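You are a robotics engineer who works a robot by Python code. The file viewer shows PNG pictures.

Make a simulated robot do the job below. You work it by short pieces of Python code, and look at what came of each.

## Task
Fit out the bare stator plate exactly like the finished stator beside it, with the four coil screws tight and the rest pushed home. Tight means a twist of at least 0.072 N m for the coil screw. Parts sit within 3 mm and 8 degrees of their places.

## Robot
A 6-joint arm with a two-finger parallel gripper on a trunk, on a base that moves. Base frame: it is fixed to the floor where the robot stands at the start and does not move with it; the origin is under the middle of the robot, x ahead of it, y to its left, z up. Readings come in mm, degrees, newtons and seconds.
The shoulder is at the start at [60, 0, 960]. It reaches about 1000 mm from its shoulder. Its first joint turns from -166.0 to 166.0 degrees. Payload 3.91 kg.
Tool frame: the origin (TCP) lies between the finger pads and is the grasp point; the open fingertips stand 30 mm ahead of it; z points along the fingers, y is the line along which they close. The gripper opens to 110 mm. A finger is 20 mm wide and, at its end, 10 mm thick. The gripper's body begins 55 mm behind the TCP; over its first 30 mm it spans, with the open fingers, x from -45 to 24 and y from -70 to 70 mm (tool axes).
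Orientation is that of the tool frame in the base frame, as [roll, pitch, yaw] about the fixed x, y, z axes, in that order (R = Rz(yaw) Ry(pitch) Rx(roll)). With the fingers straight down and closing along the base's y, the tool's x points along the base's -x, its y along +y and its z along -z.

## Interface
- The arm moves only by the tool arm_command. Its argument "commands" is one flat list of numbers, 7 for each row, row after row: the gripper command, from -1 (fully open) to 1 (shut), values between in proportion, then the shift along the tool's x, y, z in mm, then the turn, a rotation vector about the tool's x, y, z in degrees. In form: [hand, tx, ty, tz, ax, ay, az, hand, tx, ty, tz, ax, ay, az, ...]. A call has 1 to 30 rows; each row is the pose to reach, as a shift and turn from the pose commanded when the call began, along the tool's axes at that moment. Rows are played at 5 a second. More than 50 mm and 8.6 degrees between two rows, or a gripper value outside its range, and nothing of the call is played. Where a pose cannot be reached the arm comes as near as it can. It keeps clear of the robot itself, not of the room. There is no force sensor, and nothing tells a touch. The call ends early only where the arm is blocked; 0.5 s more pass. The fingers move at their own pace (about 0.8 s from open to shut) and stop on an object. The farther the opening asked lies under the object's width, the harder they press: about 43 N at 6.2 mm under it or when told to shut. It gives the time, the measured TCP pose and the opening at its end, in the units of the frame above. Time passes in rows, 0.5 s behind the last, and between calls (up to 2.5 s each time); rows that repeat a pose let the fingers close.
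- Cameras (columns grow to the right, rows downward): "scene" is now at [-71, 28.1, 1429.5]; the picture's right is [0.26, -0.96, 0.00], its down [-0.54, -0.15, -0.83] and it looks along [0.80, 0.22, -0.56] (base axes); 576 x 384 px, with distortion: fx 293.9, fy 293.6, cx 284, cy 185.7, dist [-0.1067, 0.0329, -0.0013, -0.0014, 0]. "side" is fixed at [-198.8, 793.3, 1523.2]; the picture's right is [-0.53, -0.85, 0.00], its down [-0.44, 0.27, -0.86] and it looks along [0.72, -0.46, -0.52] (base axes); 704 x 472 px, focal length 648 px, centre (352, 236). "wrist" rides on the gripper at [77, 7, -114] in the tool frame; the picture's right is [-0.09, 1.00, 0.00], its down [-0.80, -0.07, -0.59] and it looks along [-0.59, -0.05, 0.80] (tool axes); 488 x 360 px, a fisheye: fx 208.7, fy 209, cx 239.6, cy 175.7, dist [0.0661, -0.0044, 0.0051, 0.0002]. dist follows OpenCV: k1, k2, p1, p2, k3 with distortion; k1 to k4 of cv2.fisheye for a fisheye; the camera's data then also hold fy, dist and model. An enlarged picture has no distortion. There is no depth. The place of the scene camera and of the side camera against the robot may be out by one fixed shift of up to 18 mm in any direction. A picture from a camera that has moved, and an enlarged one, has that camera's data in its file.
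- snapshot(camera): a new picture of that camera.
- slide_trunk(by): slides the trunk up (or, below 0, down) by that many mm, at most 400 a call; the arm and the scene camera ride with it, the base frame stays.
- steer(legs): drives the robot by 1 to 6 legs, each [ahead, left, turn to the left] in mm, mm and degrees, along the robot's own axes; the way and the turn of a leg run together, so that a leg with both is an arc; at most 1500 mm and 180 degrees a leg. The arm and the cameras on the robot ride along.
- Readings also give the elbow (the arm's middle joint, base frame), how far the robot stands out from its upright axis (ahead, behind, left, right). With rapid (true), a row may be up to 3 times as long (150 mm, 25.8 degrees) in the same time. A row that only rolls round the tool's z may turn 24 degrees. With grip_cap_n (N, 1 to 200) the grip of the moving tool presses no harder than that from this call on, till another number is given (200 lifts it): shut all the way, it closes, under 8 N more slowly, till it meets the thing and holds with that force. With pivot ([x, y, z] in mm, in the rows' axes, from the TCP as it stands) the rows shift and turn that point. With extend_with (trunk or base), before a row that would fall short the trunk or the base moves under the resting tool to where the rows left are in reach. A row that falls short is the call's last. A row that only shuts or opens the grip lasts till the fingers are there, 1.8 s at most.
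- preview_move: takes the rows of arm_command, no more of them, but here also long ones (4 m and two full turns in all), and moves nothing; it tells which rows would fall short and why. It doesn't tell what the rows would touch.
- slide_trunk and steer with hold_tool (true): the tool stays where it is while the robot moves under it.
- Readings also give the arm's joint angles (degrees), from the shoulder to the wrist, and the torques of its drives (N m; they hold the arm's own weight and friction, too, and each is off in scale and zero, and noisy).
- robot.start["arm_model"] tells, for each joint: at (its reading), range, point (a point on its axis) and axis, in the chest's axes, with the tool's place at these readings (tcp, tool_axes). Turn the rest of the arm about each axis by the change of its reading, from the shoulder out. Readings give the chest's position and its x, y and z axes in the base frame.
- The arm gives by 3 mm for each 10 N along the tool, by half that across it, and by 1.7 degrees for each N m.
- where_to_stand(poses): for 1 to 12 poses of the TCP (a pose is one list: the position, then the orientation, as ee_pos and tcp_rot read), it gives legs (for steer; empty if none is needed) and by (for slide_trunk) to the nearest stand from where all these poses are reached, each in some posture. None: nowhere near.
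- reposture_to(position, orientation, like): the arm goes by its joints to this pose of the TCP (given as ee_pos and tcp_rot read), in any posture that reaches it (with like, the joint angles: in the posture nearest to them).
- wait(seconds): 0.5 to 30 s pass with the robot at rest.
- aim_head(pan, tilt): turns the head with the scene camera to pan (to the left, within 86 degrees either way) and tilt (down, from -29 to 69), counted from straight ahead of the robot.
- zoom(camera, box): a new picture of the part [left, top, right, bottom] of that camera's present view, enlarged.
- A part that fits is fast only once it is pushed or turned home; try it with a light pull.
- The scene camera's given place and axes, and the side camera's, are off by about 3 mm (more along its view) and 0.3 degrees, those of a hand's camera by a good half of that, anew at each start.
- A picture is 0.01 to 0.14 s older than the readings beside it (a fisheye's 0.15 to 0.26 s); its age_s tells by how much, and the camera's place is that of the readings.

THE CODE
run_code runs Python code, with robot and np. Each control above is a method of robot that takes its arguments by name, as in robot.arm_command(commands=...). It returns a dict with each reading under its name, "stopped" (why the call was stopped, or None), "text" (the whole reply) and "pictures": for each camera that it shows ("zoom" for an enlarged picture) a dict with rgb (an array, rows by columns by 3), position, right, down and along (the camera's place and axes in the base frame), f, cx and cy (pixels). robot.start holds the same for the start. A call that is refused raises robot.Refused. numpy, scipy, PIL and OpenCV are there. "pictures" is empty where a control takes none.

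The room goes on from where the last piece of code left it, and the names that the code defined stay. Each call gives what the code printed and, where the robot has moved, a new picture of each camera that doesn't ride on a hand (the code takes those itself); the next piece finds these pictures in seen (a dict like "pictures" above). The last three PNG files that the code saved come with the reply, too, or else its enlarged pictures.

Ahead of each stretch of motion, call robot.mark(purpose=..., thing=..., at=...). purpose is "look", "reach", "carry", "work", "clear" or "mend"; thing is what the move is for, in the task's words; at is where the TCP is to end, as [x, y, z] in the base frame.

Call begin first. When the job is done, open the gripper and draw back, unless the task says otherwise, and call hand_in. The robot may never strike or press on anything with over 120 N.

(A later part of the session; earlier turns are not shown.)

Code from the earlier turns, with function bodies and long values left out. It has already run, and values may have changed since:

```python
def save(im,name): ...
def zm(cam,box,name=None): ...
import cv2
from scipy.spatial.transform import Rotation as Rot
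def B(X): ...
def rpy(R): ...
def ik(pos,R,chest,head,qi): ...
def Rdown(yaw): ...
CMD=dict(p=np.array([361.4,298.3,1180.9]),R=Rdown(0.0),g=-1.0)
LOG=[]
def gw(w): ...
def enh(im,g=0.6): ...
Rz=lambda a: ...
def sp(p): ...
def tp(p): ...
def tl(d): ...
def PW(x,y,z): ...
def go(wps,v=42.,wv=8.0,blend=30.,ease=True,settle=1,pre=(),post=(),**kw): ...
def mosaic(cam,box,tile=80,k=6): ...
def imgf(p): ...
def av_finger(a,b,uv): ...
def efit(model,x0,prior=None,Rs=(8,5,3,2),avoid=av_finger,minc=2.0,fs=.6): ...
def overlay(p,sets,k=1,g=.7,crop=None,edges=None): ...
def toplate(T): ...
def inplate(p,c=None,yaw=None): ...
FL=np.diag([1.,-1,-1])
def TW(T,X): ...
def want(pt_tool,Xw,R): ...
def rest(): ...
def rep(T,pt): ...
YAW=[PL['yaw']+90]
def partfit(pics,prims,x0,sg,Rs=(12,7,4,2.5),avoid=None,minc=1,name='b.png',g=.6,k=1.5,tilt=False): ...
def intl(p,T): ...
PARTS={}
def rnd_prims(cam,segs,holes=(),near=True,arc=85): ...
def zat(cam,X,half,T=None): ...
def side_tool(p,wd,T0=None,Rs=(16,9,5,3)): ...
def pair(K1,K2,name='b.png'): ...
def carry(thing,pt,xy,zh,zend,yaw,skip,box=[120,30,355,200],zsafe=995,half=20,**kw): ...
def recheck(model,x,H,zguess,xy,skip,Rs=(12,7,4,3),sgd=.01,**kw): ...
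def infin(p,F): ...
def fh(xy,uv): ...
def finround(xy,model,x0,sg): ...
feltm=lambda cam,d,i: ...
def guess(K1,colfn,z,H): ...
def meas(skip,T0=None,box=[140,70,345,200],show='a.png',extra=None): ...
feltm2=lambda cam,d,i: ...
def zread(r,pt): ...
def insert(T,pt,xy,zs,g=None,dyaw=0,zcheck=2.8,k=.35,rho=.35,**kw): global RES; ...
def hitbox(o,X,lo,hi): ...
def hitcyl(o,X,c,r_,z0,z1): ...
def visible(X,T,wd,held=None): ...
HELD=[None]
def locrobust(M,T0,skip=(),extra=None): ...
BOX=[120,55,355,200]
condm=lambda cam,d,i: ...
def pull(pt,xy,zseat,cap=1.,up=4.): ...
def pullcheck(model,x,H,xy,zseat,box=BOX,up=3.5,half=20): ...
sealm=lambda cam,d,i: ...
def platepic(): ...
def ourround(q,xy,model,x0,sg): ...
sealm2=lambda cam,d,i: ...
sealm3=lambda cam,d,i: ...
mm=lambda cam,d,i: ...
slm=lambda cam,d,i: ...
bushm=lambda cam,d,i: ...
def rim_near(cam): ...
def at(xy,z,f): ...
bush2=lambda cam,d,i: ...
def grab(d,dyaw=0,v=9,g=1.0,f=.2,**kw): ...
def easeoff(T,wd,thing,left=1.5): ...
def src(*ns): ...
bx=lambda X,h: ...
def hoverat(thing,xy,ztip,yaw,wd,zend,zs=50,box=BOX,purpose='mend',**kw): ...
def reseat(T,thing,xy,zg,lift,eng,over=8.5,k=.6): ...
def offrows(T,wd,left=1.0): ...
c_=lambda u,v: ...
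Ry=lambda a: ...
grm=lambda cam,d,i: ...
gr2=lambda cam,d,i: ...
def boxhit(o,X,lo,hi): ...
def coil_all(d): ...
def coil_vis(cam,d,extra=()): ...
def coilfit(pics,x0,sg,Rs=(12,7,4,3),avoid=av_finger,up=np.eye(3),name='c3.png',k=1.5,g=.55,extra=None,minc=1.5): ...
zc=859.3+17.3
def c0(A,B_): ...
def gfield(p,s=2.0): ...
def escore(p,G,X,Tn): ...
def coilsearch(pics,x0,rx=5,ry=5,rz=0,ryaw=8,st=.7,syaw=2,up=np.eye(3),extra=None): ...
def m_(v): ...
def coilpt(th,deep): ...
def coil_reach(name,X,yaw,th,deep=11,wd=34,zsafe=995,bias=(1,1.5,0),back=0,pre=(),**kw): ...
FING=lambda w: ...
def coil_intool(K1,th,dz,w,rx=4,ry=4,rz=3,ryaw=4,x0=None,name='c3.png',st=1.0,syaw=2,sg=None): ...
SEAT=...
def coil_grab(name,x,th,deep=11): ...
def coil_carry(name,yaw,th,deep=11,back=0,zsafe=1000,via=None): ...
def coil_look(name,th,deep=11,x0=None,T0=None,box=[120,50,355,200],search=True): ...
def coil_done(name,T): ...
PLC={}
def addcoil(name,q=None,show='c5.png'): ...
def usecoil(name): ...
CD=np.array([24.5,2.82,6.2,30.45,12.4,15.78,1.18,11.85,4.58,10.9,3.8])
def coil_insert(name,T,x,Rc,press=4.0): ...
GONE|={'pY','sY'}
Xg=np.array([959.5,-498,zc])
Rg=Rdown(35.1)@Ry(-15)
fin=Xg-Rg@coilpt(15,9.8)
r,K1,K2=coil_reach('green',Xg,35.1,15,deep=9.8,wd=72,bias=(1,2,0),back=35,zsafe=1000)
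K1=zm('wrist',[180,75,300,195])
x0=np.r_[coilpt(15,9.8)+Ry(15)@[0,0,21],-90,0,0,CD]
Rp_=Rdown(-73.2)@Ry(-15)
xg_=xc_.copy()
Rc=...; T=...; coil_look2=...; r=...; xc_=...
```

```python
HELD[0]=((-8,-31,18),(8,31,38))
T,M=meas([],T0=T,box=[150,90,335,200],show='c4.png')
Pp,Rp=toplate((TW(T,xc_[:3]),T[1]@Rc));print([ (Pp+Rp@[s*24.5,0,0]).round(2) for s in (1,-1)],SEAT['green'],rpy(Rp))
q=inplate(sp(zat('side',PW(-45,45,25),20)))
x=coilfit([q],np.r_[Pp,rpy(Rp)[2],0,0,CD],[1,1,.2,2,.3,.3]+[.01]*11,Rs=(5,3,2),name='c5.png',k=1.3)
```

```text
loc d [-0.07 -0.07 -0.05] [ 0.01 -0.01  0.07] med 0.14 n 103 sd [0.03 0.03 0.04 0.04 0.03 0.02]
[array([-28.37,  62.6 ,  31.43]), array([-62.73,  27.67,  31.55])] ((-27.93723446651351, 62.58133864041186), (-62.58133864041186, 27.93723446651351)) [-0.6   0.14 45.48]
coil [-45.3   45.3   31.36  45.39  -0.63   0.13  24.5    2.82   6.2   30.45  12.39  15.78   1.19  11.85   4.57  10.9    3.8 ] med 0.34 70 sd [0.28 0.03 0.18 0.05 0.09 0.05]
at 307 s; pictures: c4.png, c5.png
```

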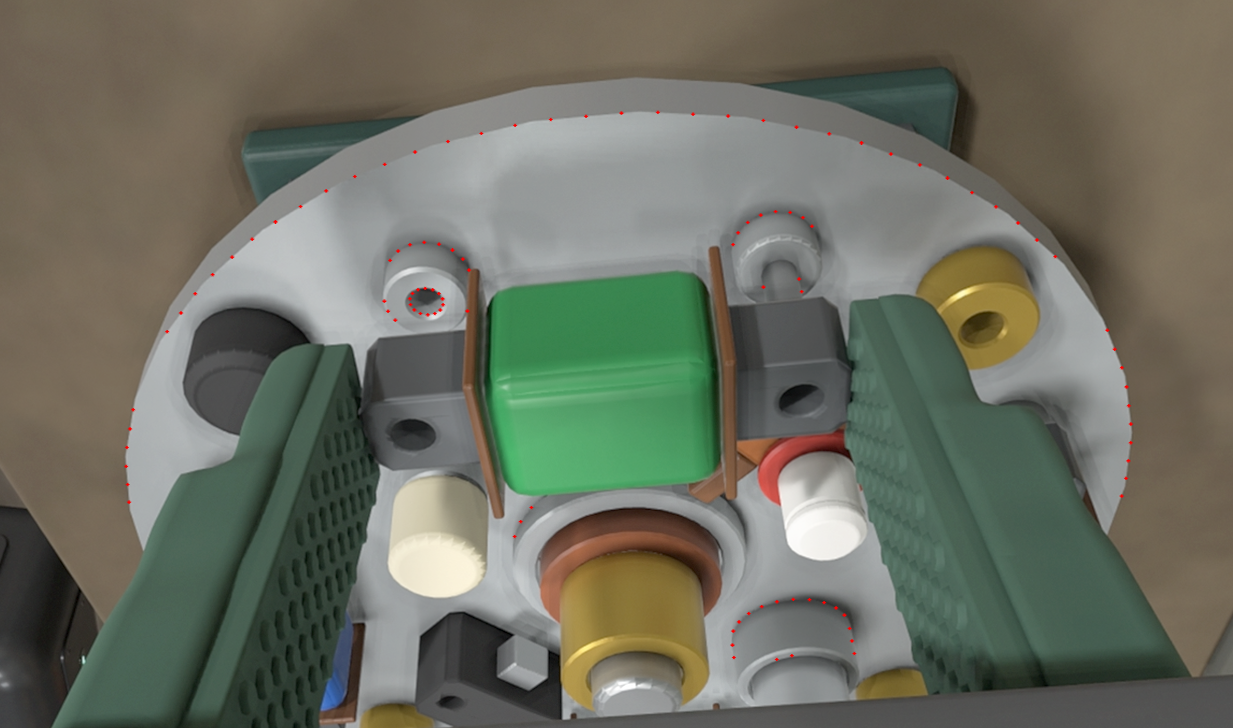

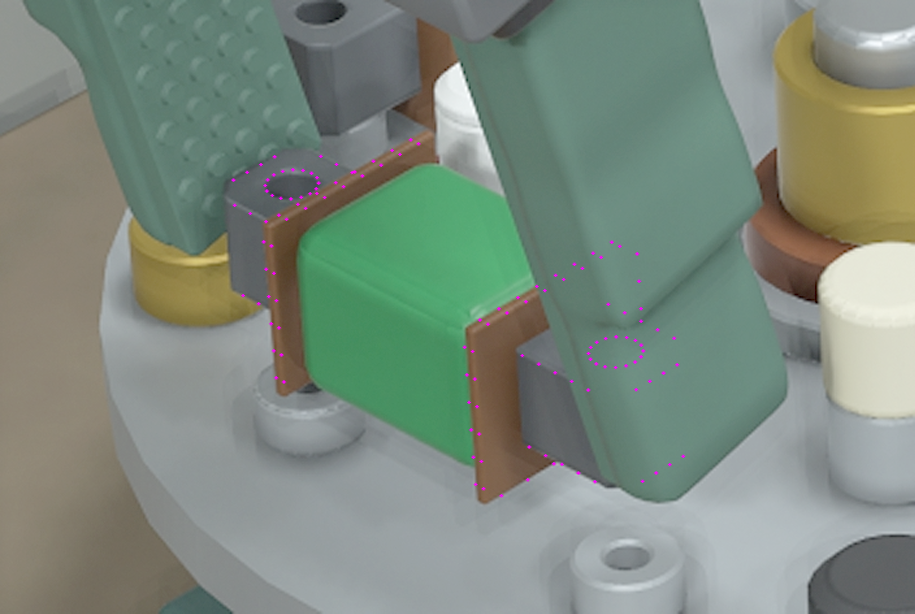

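```python
def coil_insert(name,T,x,Rc,press=4.0,zs=None):
    pin,scr=[np.array(v,float) for v in SEAT[name]];H=[x[:3]+Rc@[s*24.5,0,0] for s in(1,-1)]
    Hp=[toplate((TW(T,h),T[1]))[0] for h in H];i=int(np.linalg.norm(Hp[1][:2]-pin)<np.linalg.norm(Hp[0][:2]-pin))
    v=Hp[1-i]-Hp[i];w=scr-pin;e=(np.degrees(np.arctan2(w[1],w[0])-np.arctan2(v[1],v[0]))+180)%360-180
    eT=np.degrees(Rot.from_matrix(T[1]@CMD['R'].T).as_rotvec())[2];dy=e+.2*eT;print('yaw err',e,'dy',dy)
    robot.mark(purpose='carry',thing=name+' coil',at=list(want(H[i],PW(*pin,18.2),CMD['R'])))
    r,ok=insert(T,H[i],pin,[zs,(22,19,17.5,18.2-press)],dyaw=dy,zcheck=3.0);YAW[0]+=dy
    print(r['joint torques']);return r,ok,H[i]
r,ok,ph=coil_insert('green',T,xc_,Rc,press=3.5,zs=(31.8,31,29.7,27.8,25.5))
GONE|={'pG','sG'}
T,xc_,Rc=coil_look2('green',15,9.8,xc_,T0=(want(ph,PW(*SEAT['green'][0],18.2),CMD['R']) if ok else np.array(r['ee_pos']),CMD['R']),search=False,box=[150,90,335,200])
SD2=mosaic('wrist',[130,0,400,75],tile=110,k=4);Tsd2=T;print(SD2['rgb'].shape)
```

```text
yaw err -0.4757977856793616 dy -0.46005436169539415
offset [-0.62  0.59 -1.32] res [-0.03  0.19 -0.18]
t 308.6 cmd [615.71 434.77 958.66] err [ 1.29 -0.47  1.24] rot [-0.09 -0.06 -0.03] w 60.7 q [-71.4, 40.3, 0.0, 69.7, -8.8, 82.5, 147.2] 
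t 309.7 cmd [615.71 434.77 947.86] err [ 0.39 -0.67  2.44] rot [-0.09 -0.06 -0.03] w 60.7 q [-71.4, 40.9, 0.0, 70.4, -8.8, 81.2, 147.4] 
[0.18, -16.15, -0.27, -6.04, -0.6, -0.18, 0.0]
loc d [ 0.69 -1.67  5.97] [ 0.19  0.52 -0.23] med 0.2 n 24 sd [0.24 0.09 0.12 0.08 0.09 0.19]
coil [ -0.57   0.02  24.04 -89.36  -1.1    0.25  24.47   2.79   6.25  30.46  12.39  15.89   1.26  11.85   4.58  10.9    3.8 ] med 0.42 134 sd [0.03 0.01 0.04 0.06 0.14 0.07]
pin end off [ 0.95 -0.94 24.42] screw end off [ 0.93 -0.92 24.96] rpy [-0.77  0.63 44.97]
(665, 1604, 3)
at 310 s; pictures: scene, side, c4.png, c3.png
```

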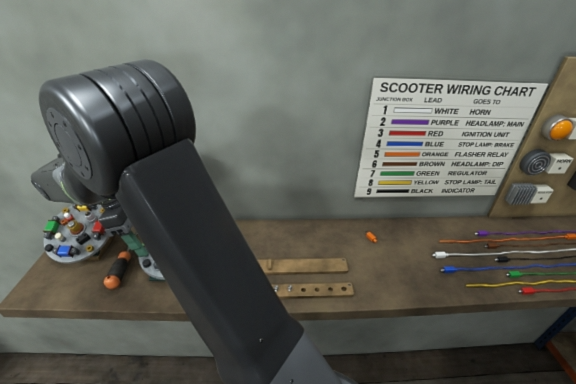

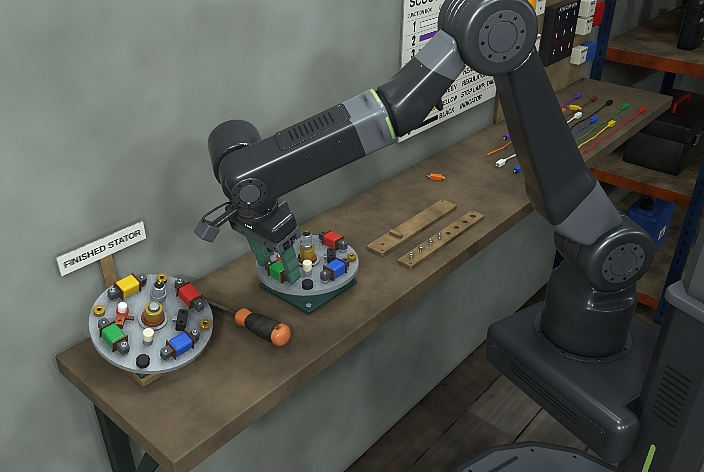

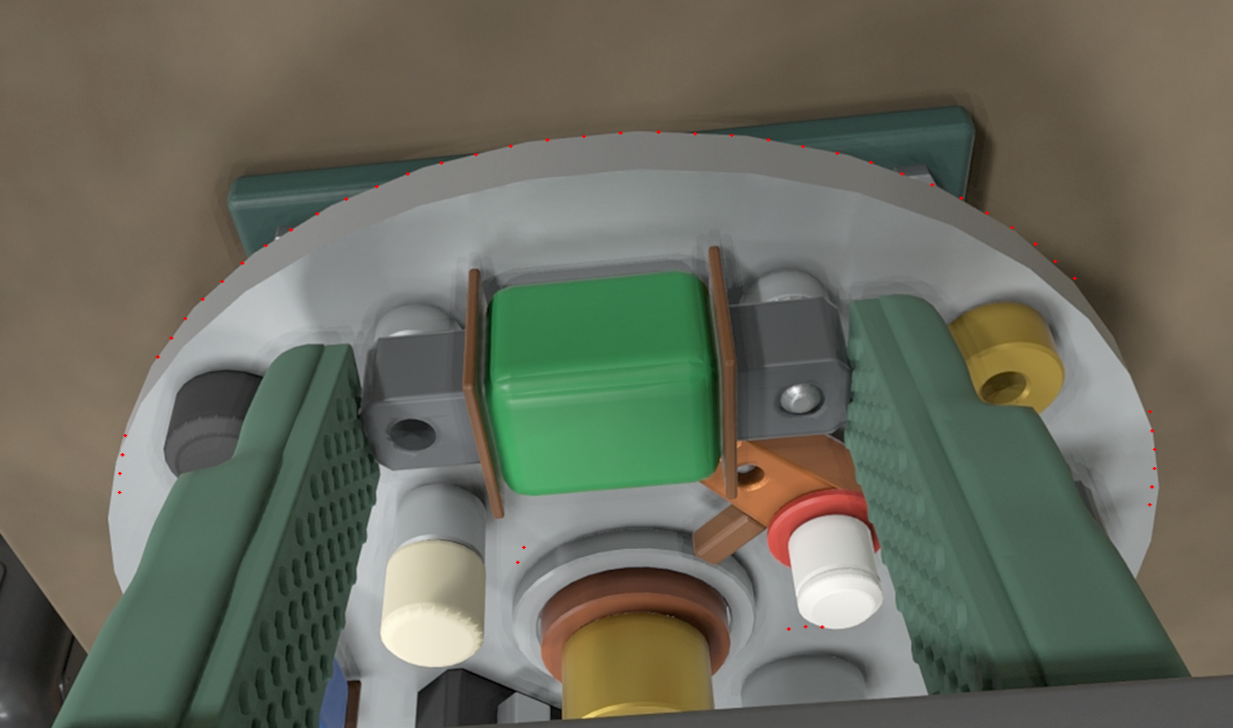

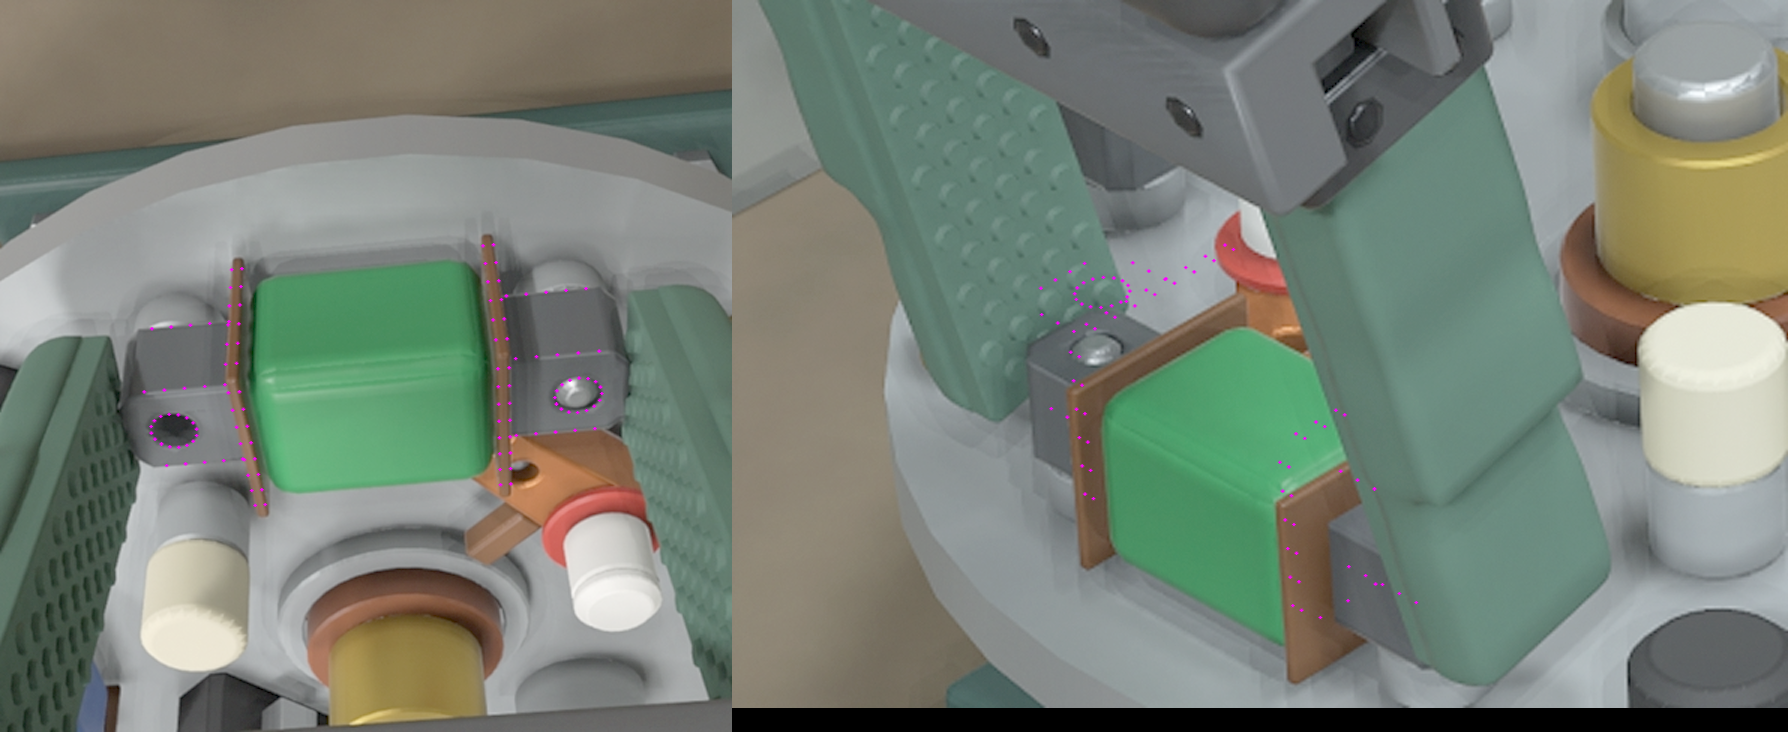

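```python
x=addcoil('green')
Tg=(want(xc_[:3],PW(*x[:2],18.2),CMD['R']),CMD['R']);Tsd2=Tg
Z1=zat('side',[601.2,172.7,874],7);Z2=zat('side',[618.3,115,874],7);Z3=zat('side',[707,537,866],12);Z4=zat('scene',[618.3,115,874],8)
save(np.hstack([enh(cv2.resize(p['rgb'],None,fx=472/p['rgb'].shape[0],fy=472/p['rgb'].shape[0]))[:,116:-116] for p in (Z1,Z2,Z3,Z4)]),'c6.png')
save(enh(SD2['rgb']),'c7.png')
```

```text
coil [-45.1   45.11  18.2  225.06   0.     0.    24.5    2.81   6.2   30.45  12.39  15.78   1.19  11.84   4.58  10.9    3.8 ] med 0.63 69 sd [0.05 0.01 0.03 0.04 0.01 0.01]
green pin off [ 0.14 -0.13] screw off [ 0.17 -0.17]
at 310 s; pictures: c5.png, c6.png, c7.png
```

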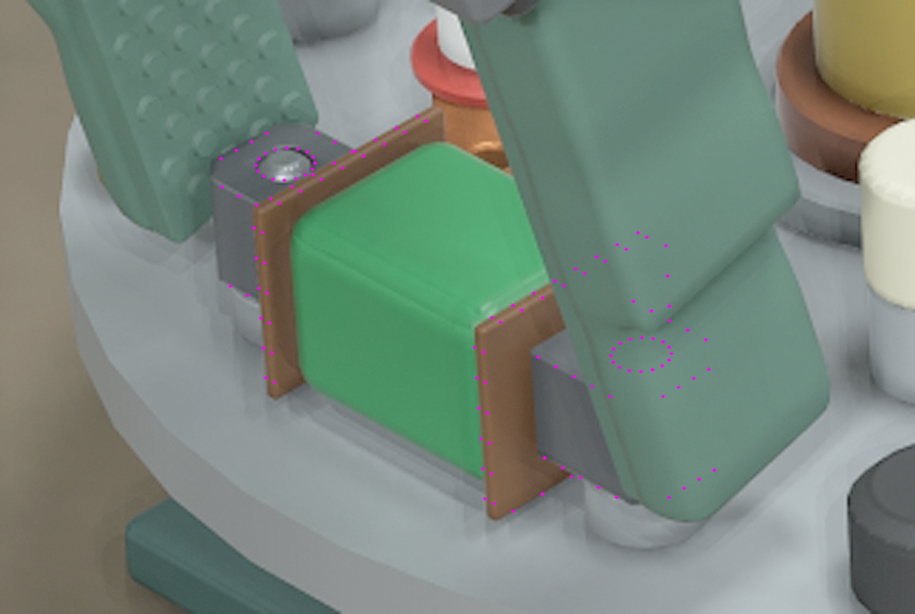

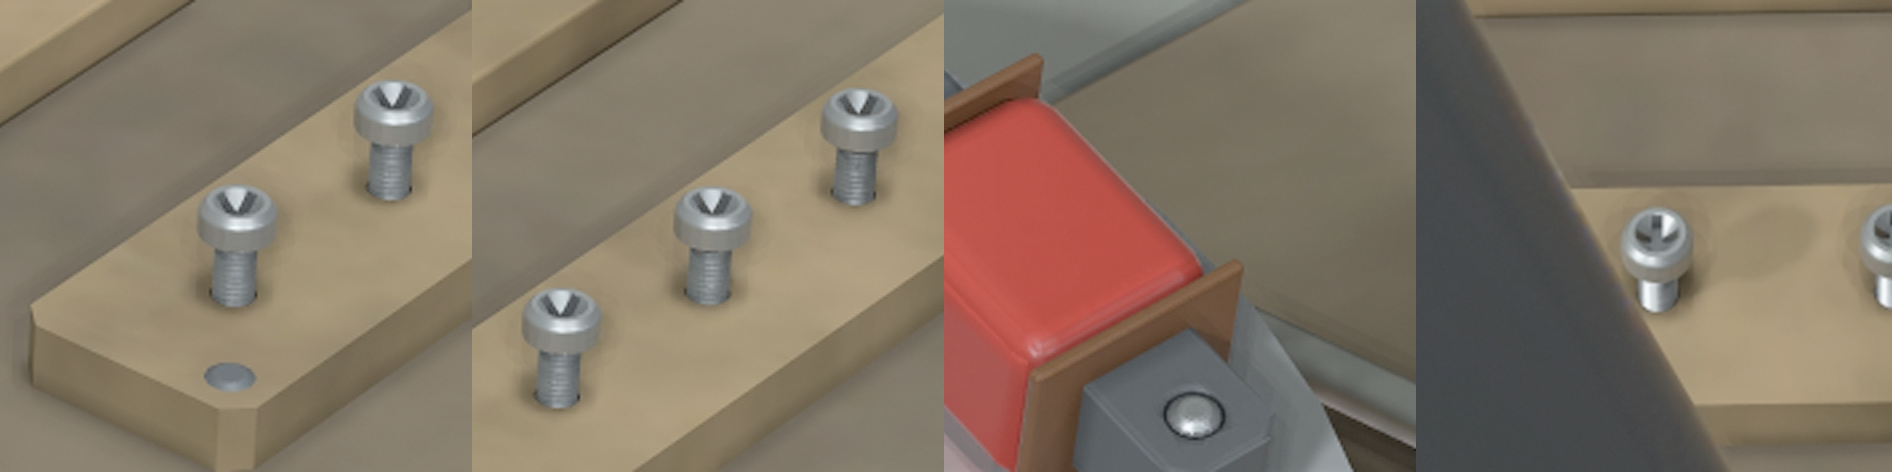

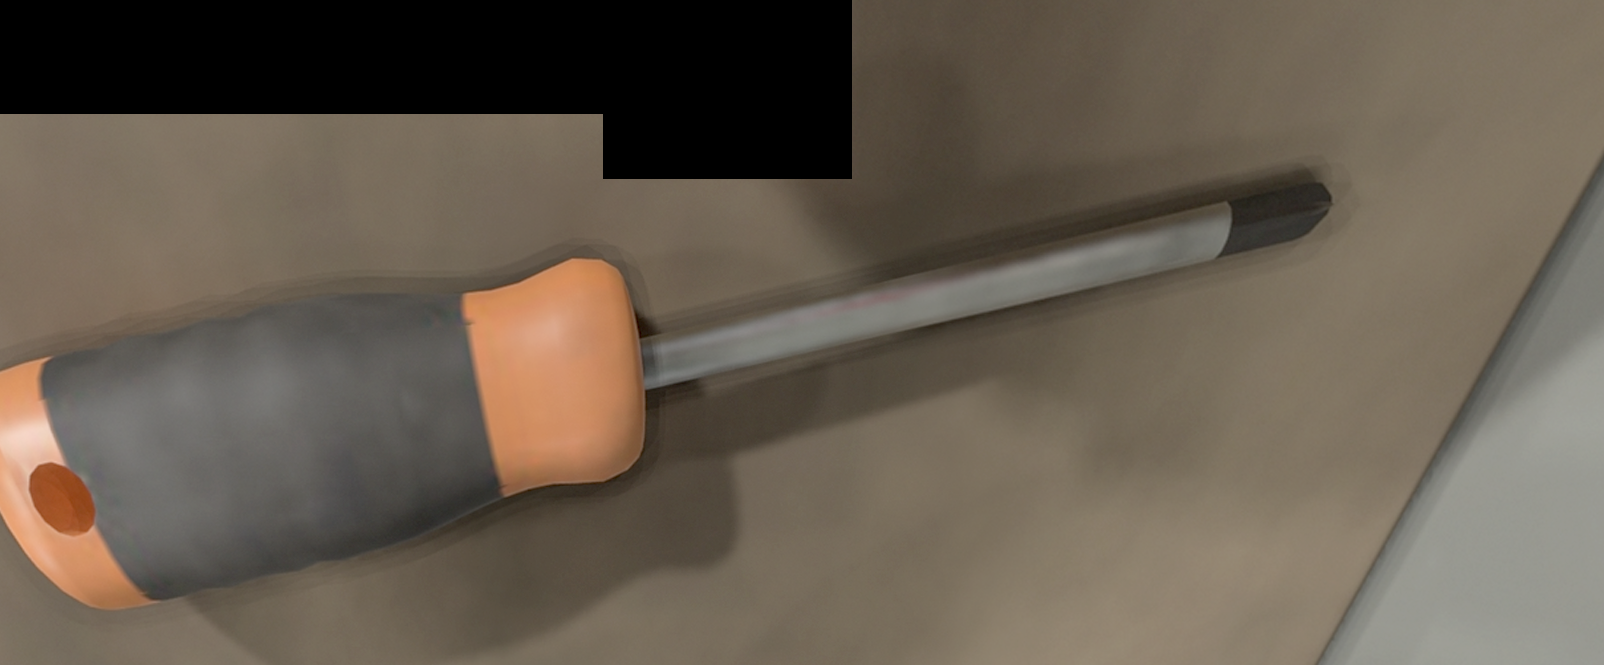

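```python
def scm(cam,d,i):
    # d: head r, band top depth, head height, shank r, shank visible length, top r
    return rnd_prims(cam,[(d[0],-d[1],-d[2],'sb'),(d[5],-.3,0,'f')]+([(d[3],-d[2]-2.5,-d[2]-d[4],'s')] if i>=1 else [])+([(d[3],0,-d[2]-d[4],'b')] if i>=1 else []))
SC={};ims=[]
for n in('s1','s2','s3','s4'):
    q=sp(zat('side',np.array(PARTS[n])-[0,0,4],6));imgf(q)
    def m_(x):
        X,Tn=scm(q['position']-x[:3],x[3:],1);return [(q,X+x[:3],Tn)]
    x0=np.r_[PARTS[n][:2],879.3,4.3,2,4.6,2.4,7.5,3.6]
    best=None
    G=gfield(q)
    for dx in np.arange(-3,3.1,.4):
        for dy in np.arange(-3,3.1,.4):
            m=m_(x0+np.r_[dx,dy,np.zeros(7)])[0];s=escore(q,G,m[1],m[2])
            if best is None or s>best[0]: best=(s,x0+np.r_[dx,dy,np.zeros(7)])
    x0=best[1]
    x,inf=efit(m_,x0,lambda x:np.r_[(x-x0)/np.array([2,2,2,.3,.01,.5,.3,2,.4])*.3,(x[2]-x[5]-x[7]-867)*3],Rs=(7,4,3),avoid=None);print(n,x,inf['med']);SC[n]=x
    ims.append(overlay(q,[(inf['M'][0][1],(255,0,255))])[:,150:550])
save(np.hstack(ims),'c6.png')
```

```text
s1 [601.89 172.29 879.48   4.51   2.     4.27   2.44   8.21   3.65] 0.31895937905048105
s2 [610.05 143.91 879.86   4.57   2.     4.22   2.43   8.64   3.63] 0.37379222351213404
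s3 [619.41 114.63 879.36   4.54   2.     4.26   2.44   8.11   3.59] 0.36668096926858923
s4 [628.22  85.73 879.22   4.53   2.     4.25   2.44   7.97   3.65] 0.24469361110990673
at 310 s; pictures: c6.png
```

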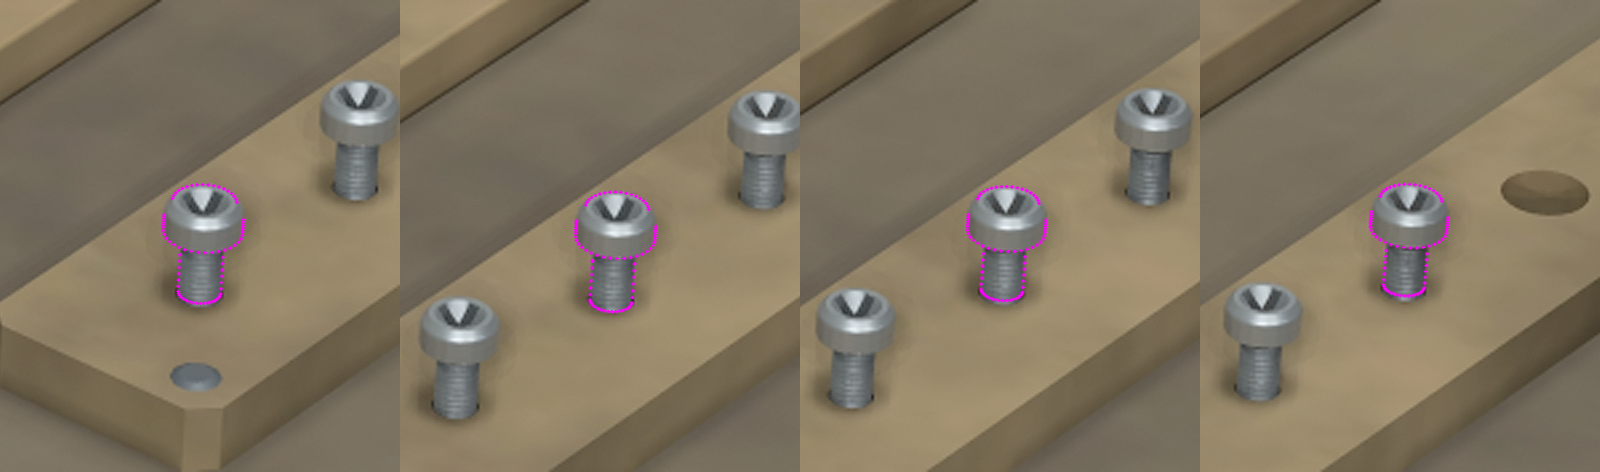

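```python
r=easeoff(Tg,66,'green coil',left=1.0);HELD[0]=None
SD_=[4.52,2,4.27,2.44,8,3.62]
def screw_reach(n,zsafe=992,**kw):
    X=SC[n][:3].copy();X[2]=879.4;hov=X+[.7,1.0,36.5]
    robot.mark(purpose='reach',thing='coil screw',at=list(X+[0,0,25]))
    a=CMD['p'].copy();a[2]=zsafe;b=hov.copy();b[2]=zsafe-22
    r=go([(a,None,None),(b,Rdown(16.8),gw(18)),(hov,None,None)],v=45,wv=8.3,blend=25,settle=0,**kw);YAW[0]=16.8;r=rest()
    K1=zm('wrist',[216,105,266,155]);K2=zat('side',X+[0,0,3],14);return r,K1,K2,X
r,K1,K2,Xs=screw_reach('s1',zsafe=1005)
pair(K1,K2,'c3.png')
x=addcoil('green');usecoil('green')
```

```text
t 310.8 cmd [615.71 434.77 949.61] err [ 1.79 -0.57 -0.11] rot [-0.28 -0.11 -0.13] w 66.5 q [-71.4, 41.0, 0.0, 70.4, -8.9, 81.2, 147.4] 
t 314.5 cmd [602.59 173.29 915.9 ] err [-1.39 -1.89  0.1 ] rot [-0.37  0.2  -0.1 ] w 17.6 q [-51.6, 15.0, 0.0, 114.3, -0.1, 50.8, 35.0] 
coil [-45.17  45.12  18.2  225.07   0.     0.01  24.5    2.82   6.19  30.45  12.39  15.79   1.17  11.85   4.58  10.9    3.8 ] med 0.57 106 sd [0.05 0.01 0.03 0.03 0.01 0.01]
green pin off [ 0.07 -0.12] screw off [ 0.11 -0.17]
at 315 s; pictures: scene, side, c3.png, c5.png
```

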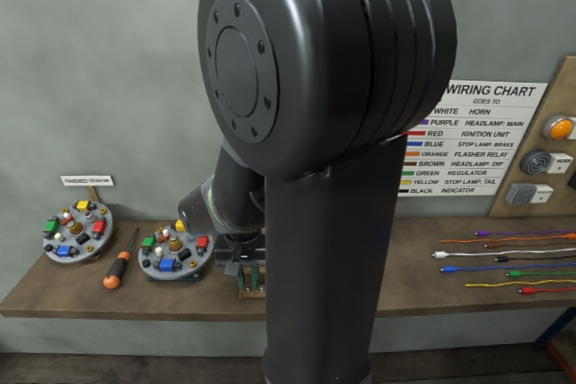

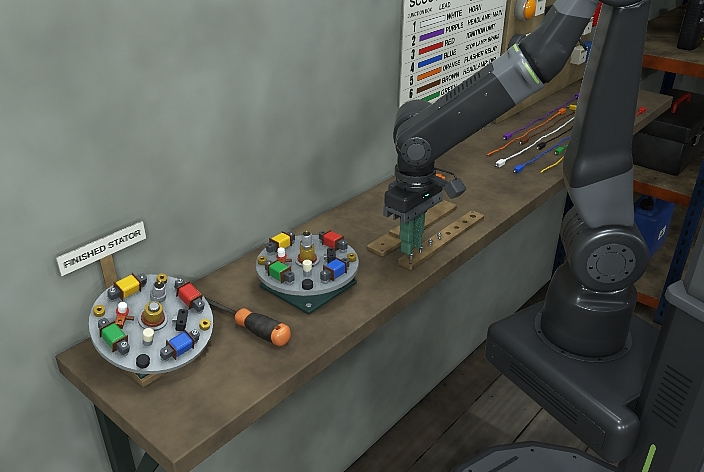

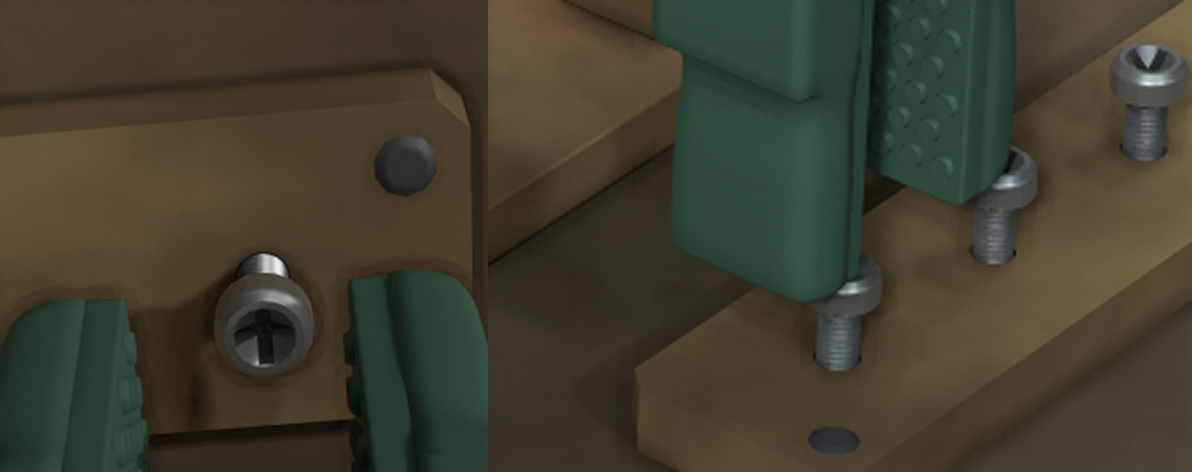

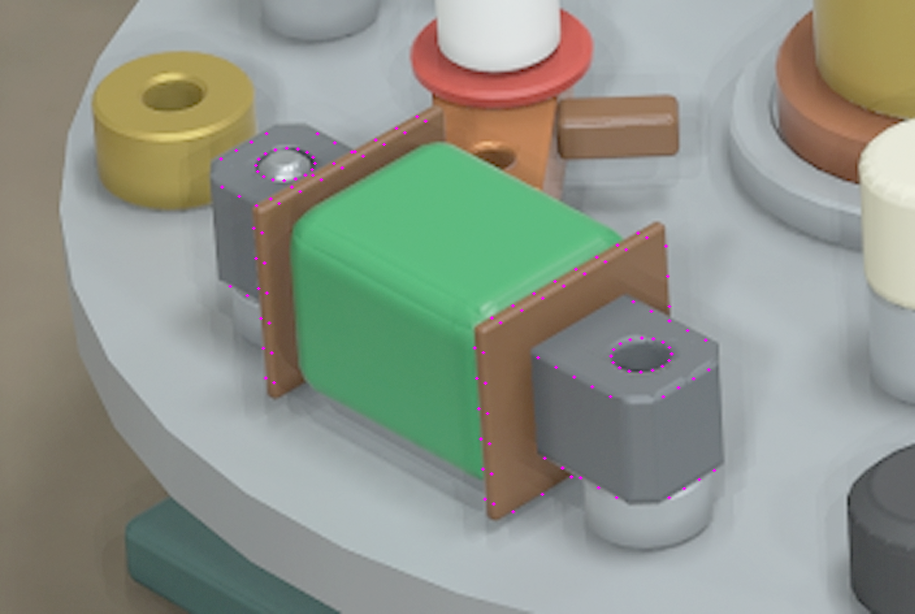

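```python
def scm2(cam,d,i):
    return rnd_prims(cam,[(d[0],-d[1],-d[2],'sb'),(d[5],-.3,0,'f'),(d[3],-d[2]-(5.5 if i==0 else 2.5),-d[2]-d[4],'sb')])
def psearch(pics,prims,x0,rx,ry,rz,st=.5):
    x0=np.array(x0,float);Gs=[gfield(p) for p in pics];R=FL;best=(-1e9,)
    ms=[prims(R.T@(p['position']-x0[:3]),x0[4:],i) for i,p in enumerate(pics)];ms=[(X@R.T,Tn@R.T) for X,Tn in ms]
    for dx in np.arange(-rx,rx+.01,st):
        for dy in np.arange(-ry,ry+.01,st):
            for dz in np.arange(-rz,rz+.01,st):
                c=x0[:3]+[dx,dy,dz];s=sum(escore(p,G,X+c,Tn) for p,G,(X,Tn) in zip(pics,Gs,ms))
                if s>best[0]: best=(s,np.r_[c,x0[3:]])
    return best[1]
def screw_intool(r,K1,K2):
    Th,Xp=side_tool(K2,r['gripper_width'],T0=(np.array(r['ee_pos']),CMD['R']));pics=[tp(K1),intl(sp(K2),Th)]
    x=psearch(pics,scm2,np.r_[0,0,36.5,0,SD_],3.5,3.5,2.5)
    return partfit(pics,scm2,x,[2,2,2,.01]+[.02]*4+[.3,.05],avoid=av_finger,Rs=(7,4,3),name='c3.png')
xs_=screw_intool(r,K1,K2)
```

```text
side tool d [ 1.53  0.93 -0.07] med 0.62 12
part [ 2.19  1.9  35.14  0.    4.54  2.    4.27  2.46  8.67  3.61] med 0.3 sd [0.01 0.01 0.02 0.01 0.01 0.02 0.02 0.01 0.02 0.01]
at 315 s; pictures: c3.png
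```

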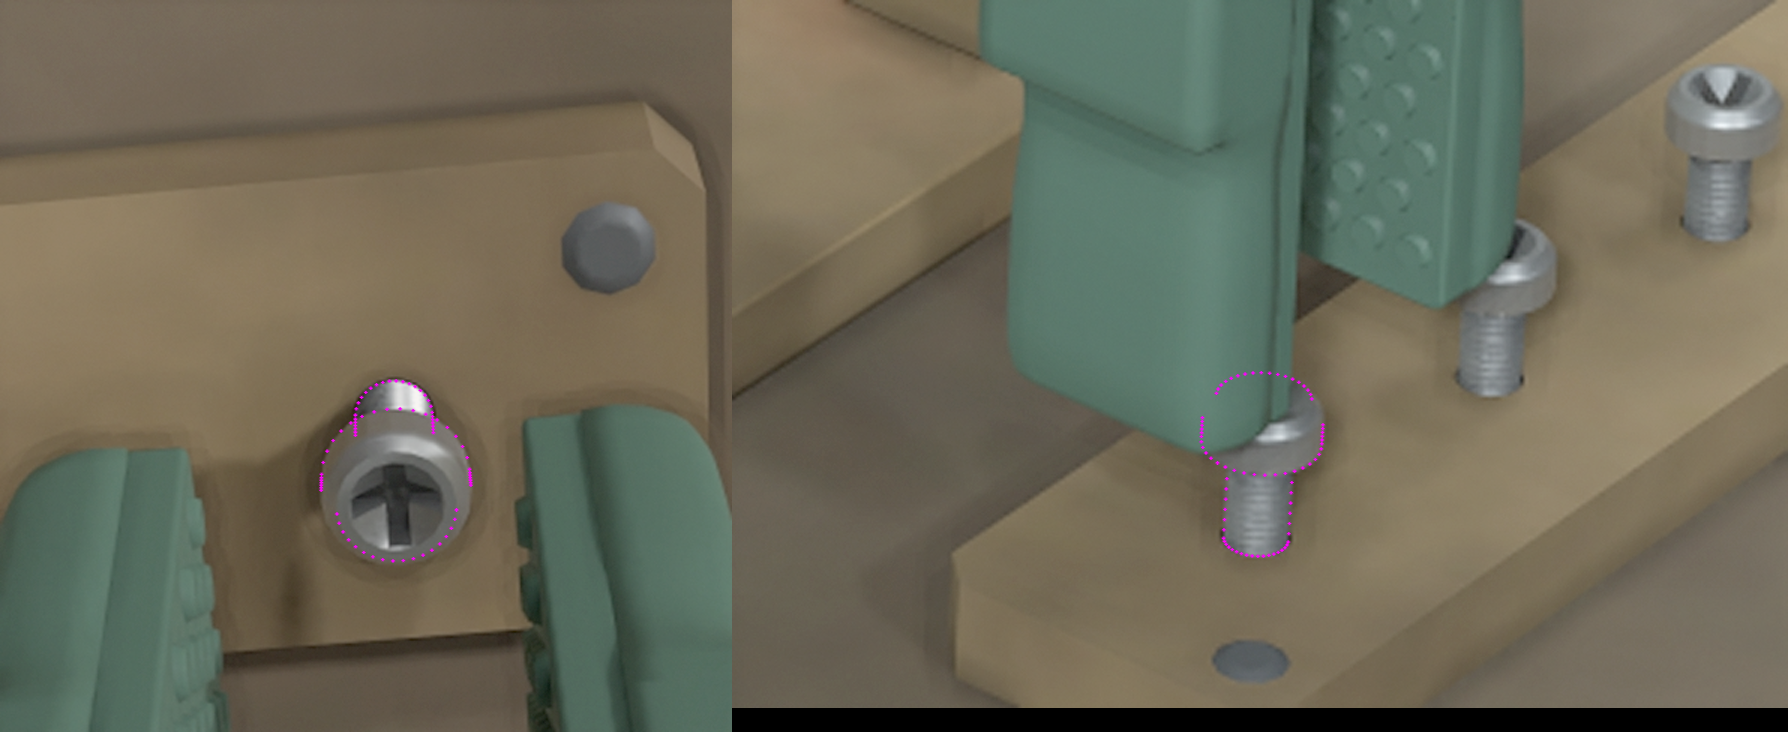

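```python
def hole(name):
    x=PLC[name];return (x[:3]+Rz(x[3])@[24.5,0,0])[:2]
def scm3(cam,d,i):
    return rnd_prims(cam,[(d[0],-d[1],-d[2],'sb'),(d[5],-.3,0,'f'),(d[3],-d[2]-(5.5 if i==0 else 2.5),-d[2]-d[4]+.4,'sb')])
def screw_take(x,name,L=16.0):
    robot.mark(purpose='reach',thing='coil screw',at=list(tl([x[0],x[1],x[2]-24.8])))
    r=grab([x[0],x[1],x[2]-24.8],v=6,grip_cap_n=200)
    if not(6.5<r['gripper_width']<9.6) or r['stopped']: print('GRIP?');return r,None,None,None
    HELD[0]=((-5,-5,24),(5,5,46));pt=[0,0,24.8+4.3+L];xy=hole(name)
    r,T,M,K1,K2=carry('coil screw',pt,xy,22.5,8,16.8,[],box=BOX,zsafe=1003,half=16)
    return r,T,K1,K2
def screw_fit(T,K1,K2,name,L=16.0,sL=.02):
    pics=[tp(K1),intl(sp(K2),T)];d=list(SD_);d[4]=L
    x=psearch(pics,scm3,np.r_[0,0,24.8,0,d],2,.5,2)
    x=partfit(pics,scm3,np.r_[x[:4],0,0,x[4:]],[2,.5,2,.01,2,2]+[.02]*4+[sL,.05],avoid=av_finger,Rs=(9,6,4,3),name='c3.png',tilt=True)
    Rp=Rot.from_rotvec(np.radians([x[4],x[5],0])).as_matrix();tip=x[:3]+Rp@[0,0,x[8]+x[10]]
    o=rep(T,tip);print('off hole',o[:2]-hole(name));return x,tip
r,T,K1,K2=screw_take(xs_,'yellow')
pair(K1,K2,'c4.png')
xs_,tip=screw_fit(T,K1,K2,'yellow',sL=1)
```

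```text
t 316.7 cmd [599.94 174.47 905.56] err [-0.04 -1.27  0.14] rot [-0.37  0.2  -0.1 ] w 7.7 q [-52.1, 16.3, 0.0, 115.2, -0.1, 48.8, 35.5] 
t 319.4 cmd [690.44 409.06 976.94] err [ 1.76 -1.66  2.06] rot [-0.04 -0.22 -0.1 ] w 7.7 q [-59.6, 36.4, 0.0, 70.3, -0.1, 73.3, 42.9] 
loc d [ 1.93 -0.33  0.98] [-0.06 -0.22 -0.04] med 0.53 n 218 sd [0.02 0.03 0.02 0.02 0.03 0.01]
part [ 0.49  0.04 25.02  0.    1.47  1.49  4.5   2.    4.27  2.42 15.54  3.63] med 0.43 sd [0.03 0.01 0.05 0.01 0.05 0.12 0.01 0.02 0.02 0.01 0.05 0.02]
part at [29.52 62.45 23.76] rpy [-179.88    0.19 -135.03]
off hole [ 1.65 -0.38]
at 320 s; pictures: scene, side, c4.png, c3.png
```

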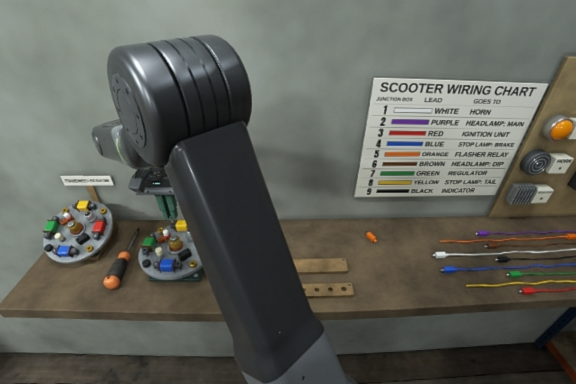

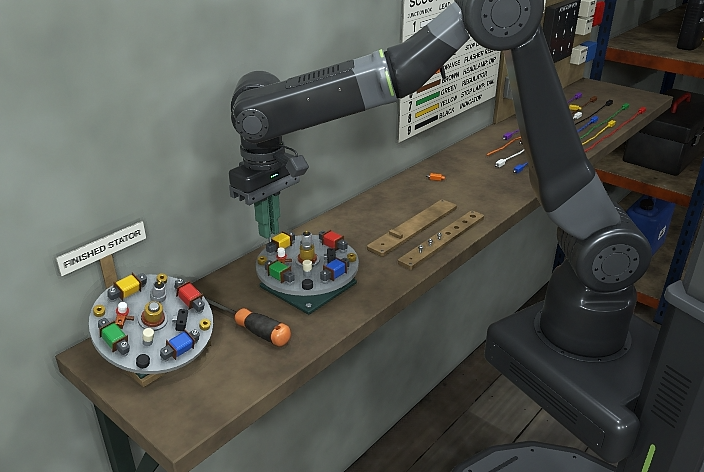

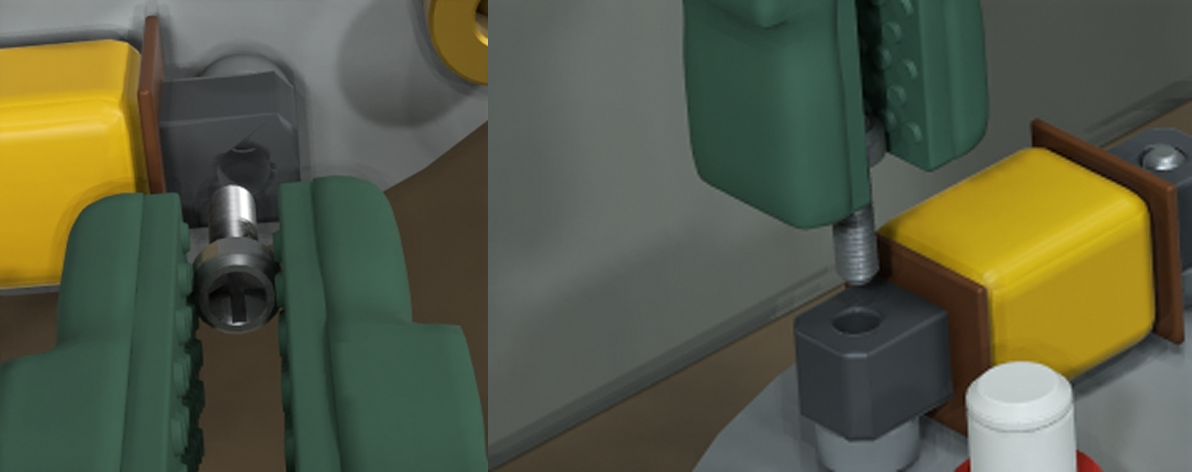

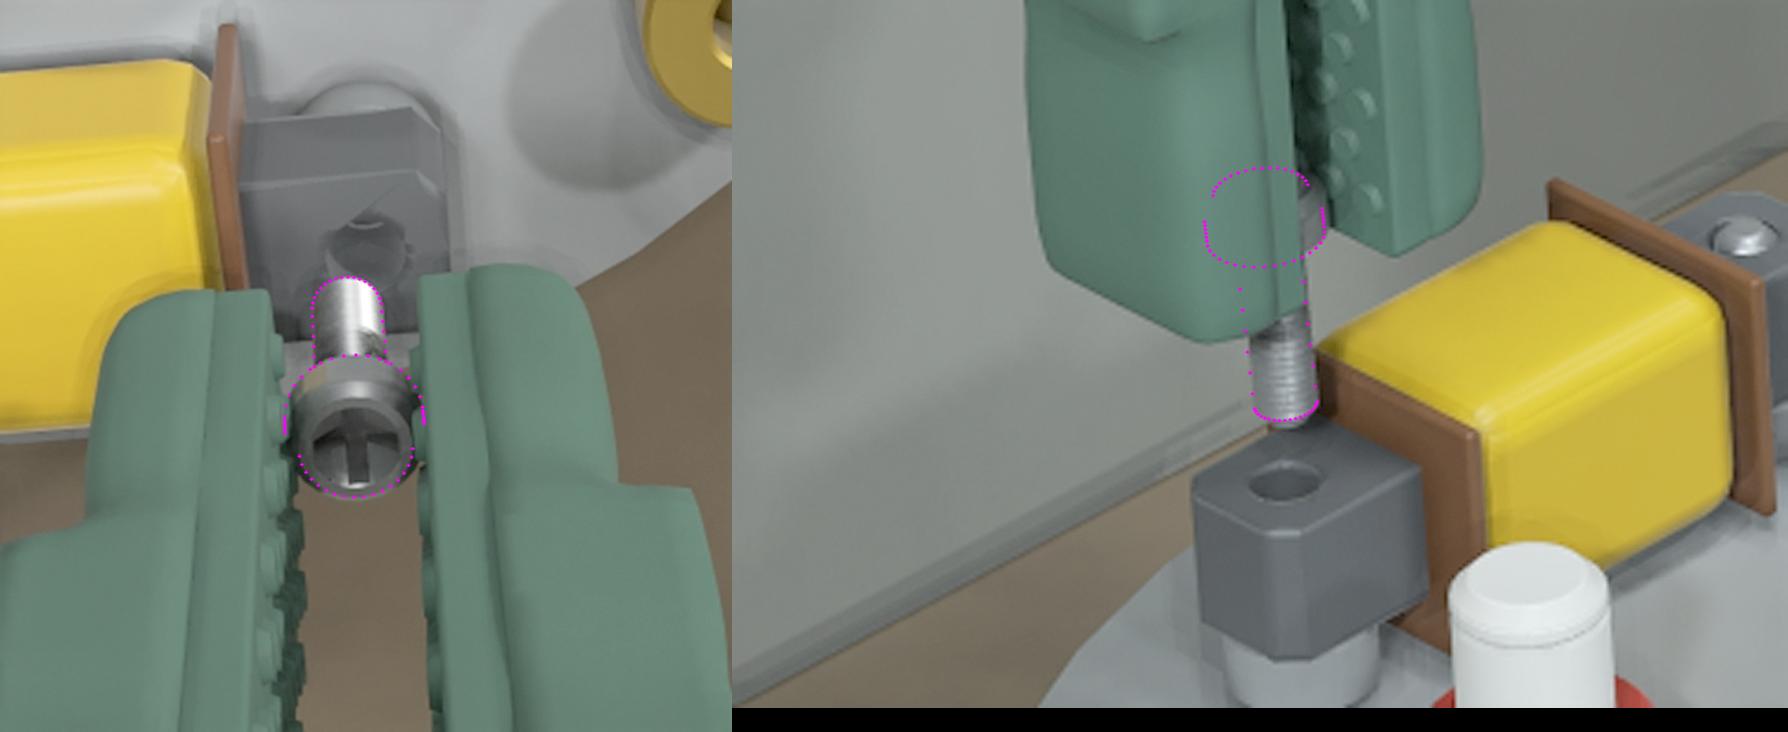

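```python
def screw_in(T,x,name):
    Rp=Rot.from_rotvec(np.radians([x[4],x[5],0])).as_matrix();tip=x[:3]+Rp@[0,0,4.27+16];xy=hole(name)
    zend=24.3-(tip[2]-30)
    robot.mark(purpose='carry',thing='coil screw',at=list(want(tip,PW(*xy,zend),CMD['R'])))
    z0=min(21.5,toplate((TW(T,tip),T[1]))[0][2]-.2)
    r,ok=insert(T,tip,xy,[(z0,20.2,18.8,17,14.5),(11.5,zend)],zcheck=2.6);print(r['joint torques'],zread(r,tip))
    return r,ok,tip
r,ok,tip=screw_in(T,xs_,'yellow')
K2=zat('side',PW(*hole('yellow'),22),14);K1=zm('wrist',[212,112,272,172]);pair(K1,K2,'c3.png')
```

```text
offset [ 1.93 -0.33  0.98] res [ 0.58 -0.11  0.22]
t 321.1 cmd [690.66 409.94 968.89] err [ 0.34 -1.24 -0.59] rot [-0.15 -0.11 -0.09] w 7.7 q [-59.7, 37.0, 0.0, 71.0, -0.1, 72.1, 43.0] 
t 321.9 cmd [690.66 409.94 963.42] err [ 0.04 -1.44 -1.22] rot [-0.15 -0.11 -0.19] w 7.7 q [-59.8, 37.3, 0.0, 71.5, -0.1, 71.3, 43.1] 
[-0.61, -19.15, -0.54, -7.53, -0.75, -0.08, 0.05] 7.586233346105018
at 322 s; pictures: scene, side, c3.png
```

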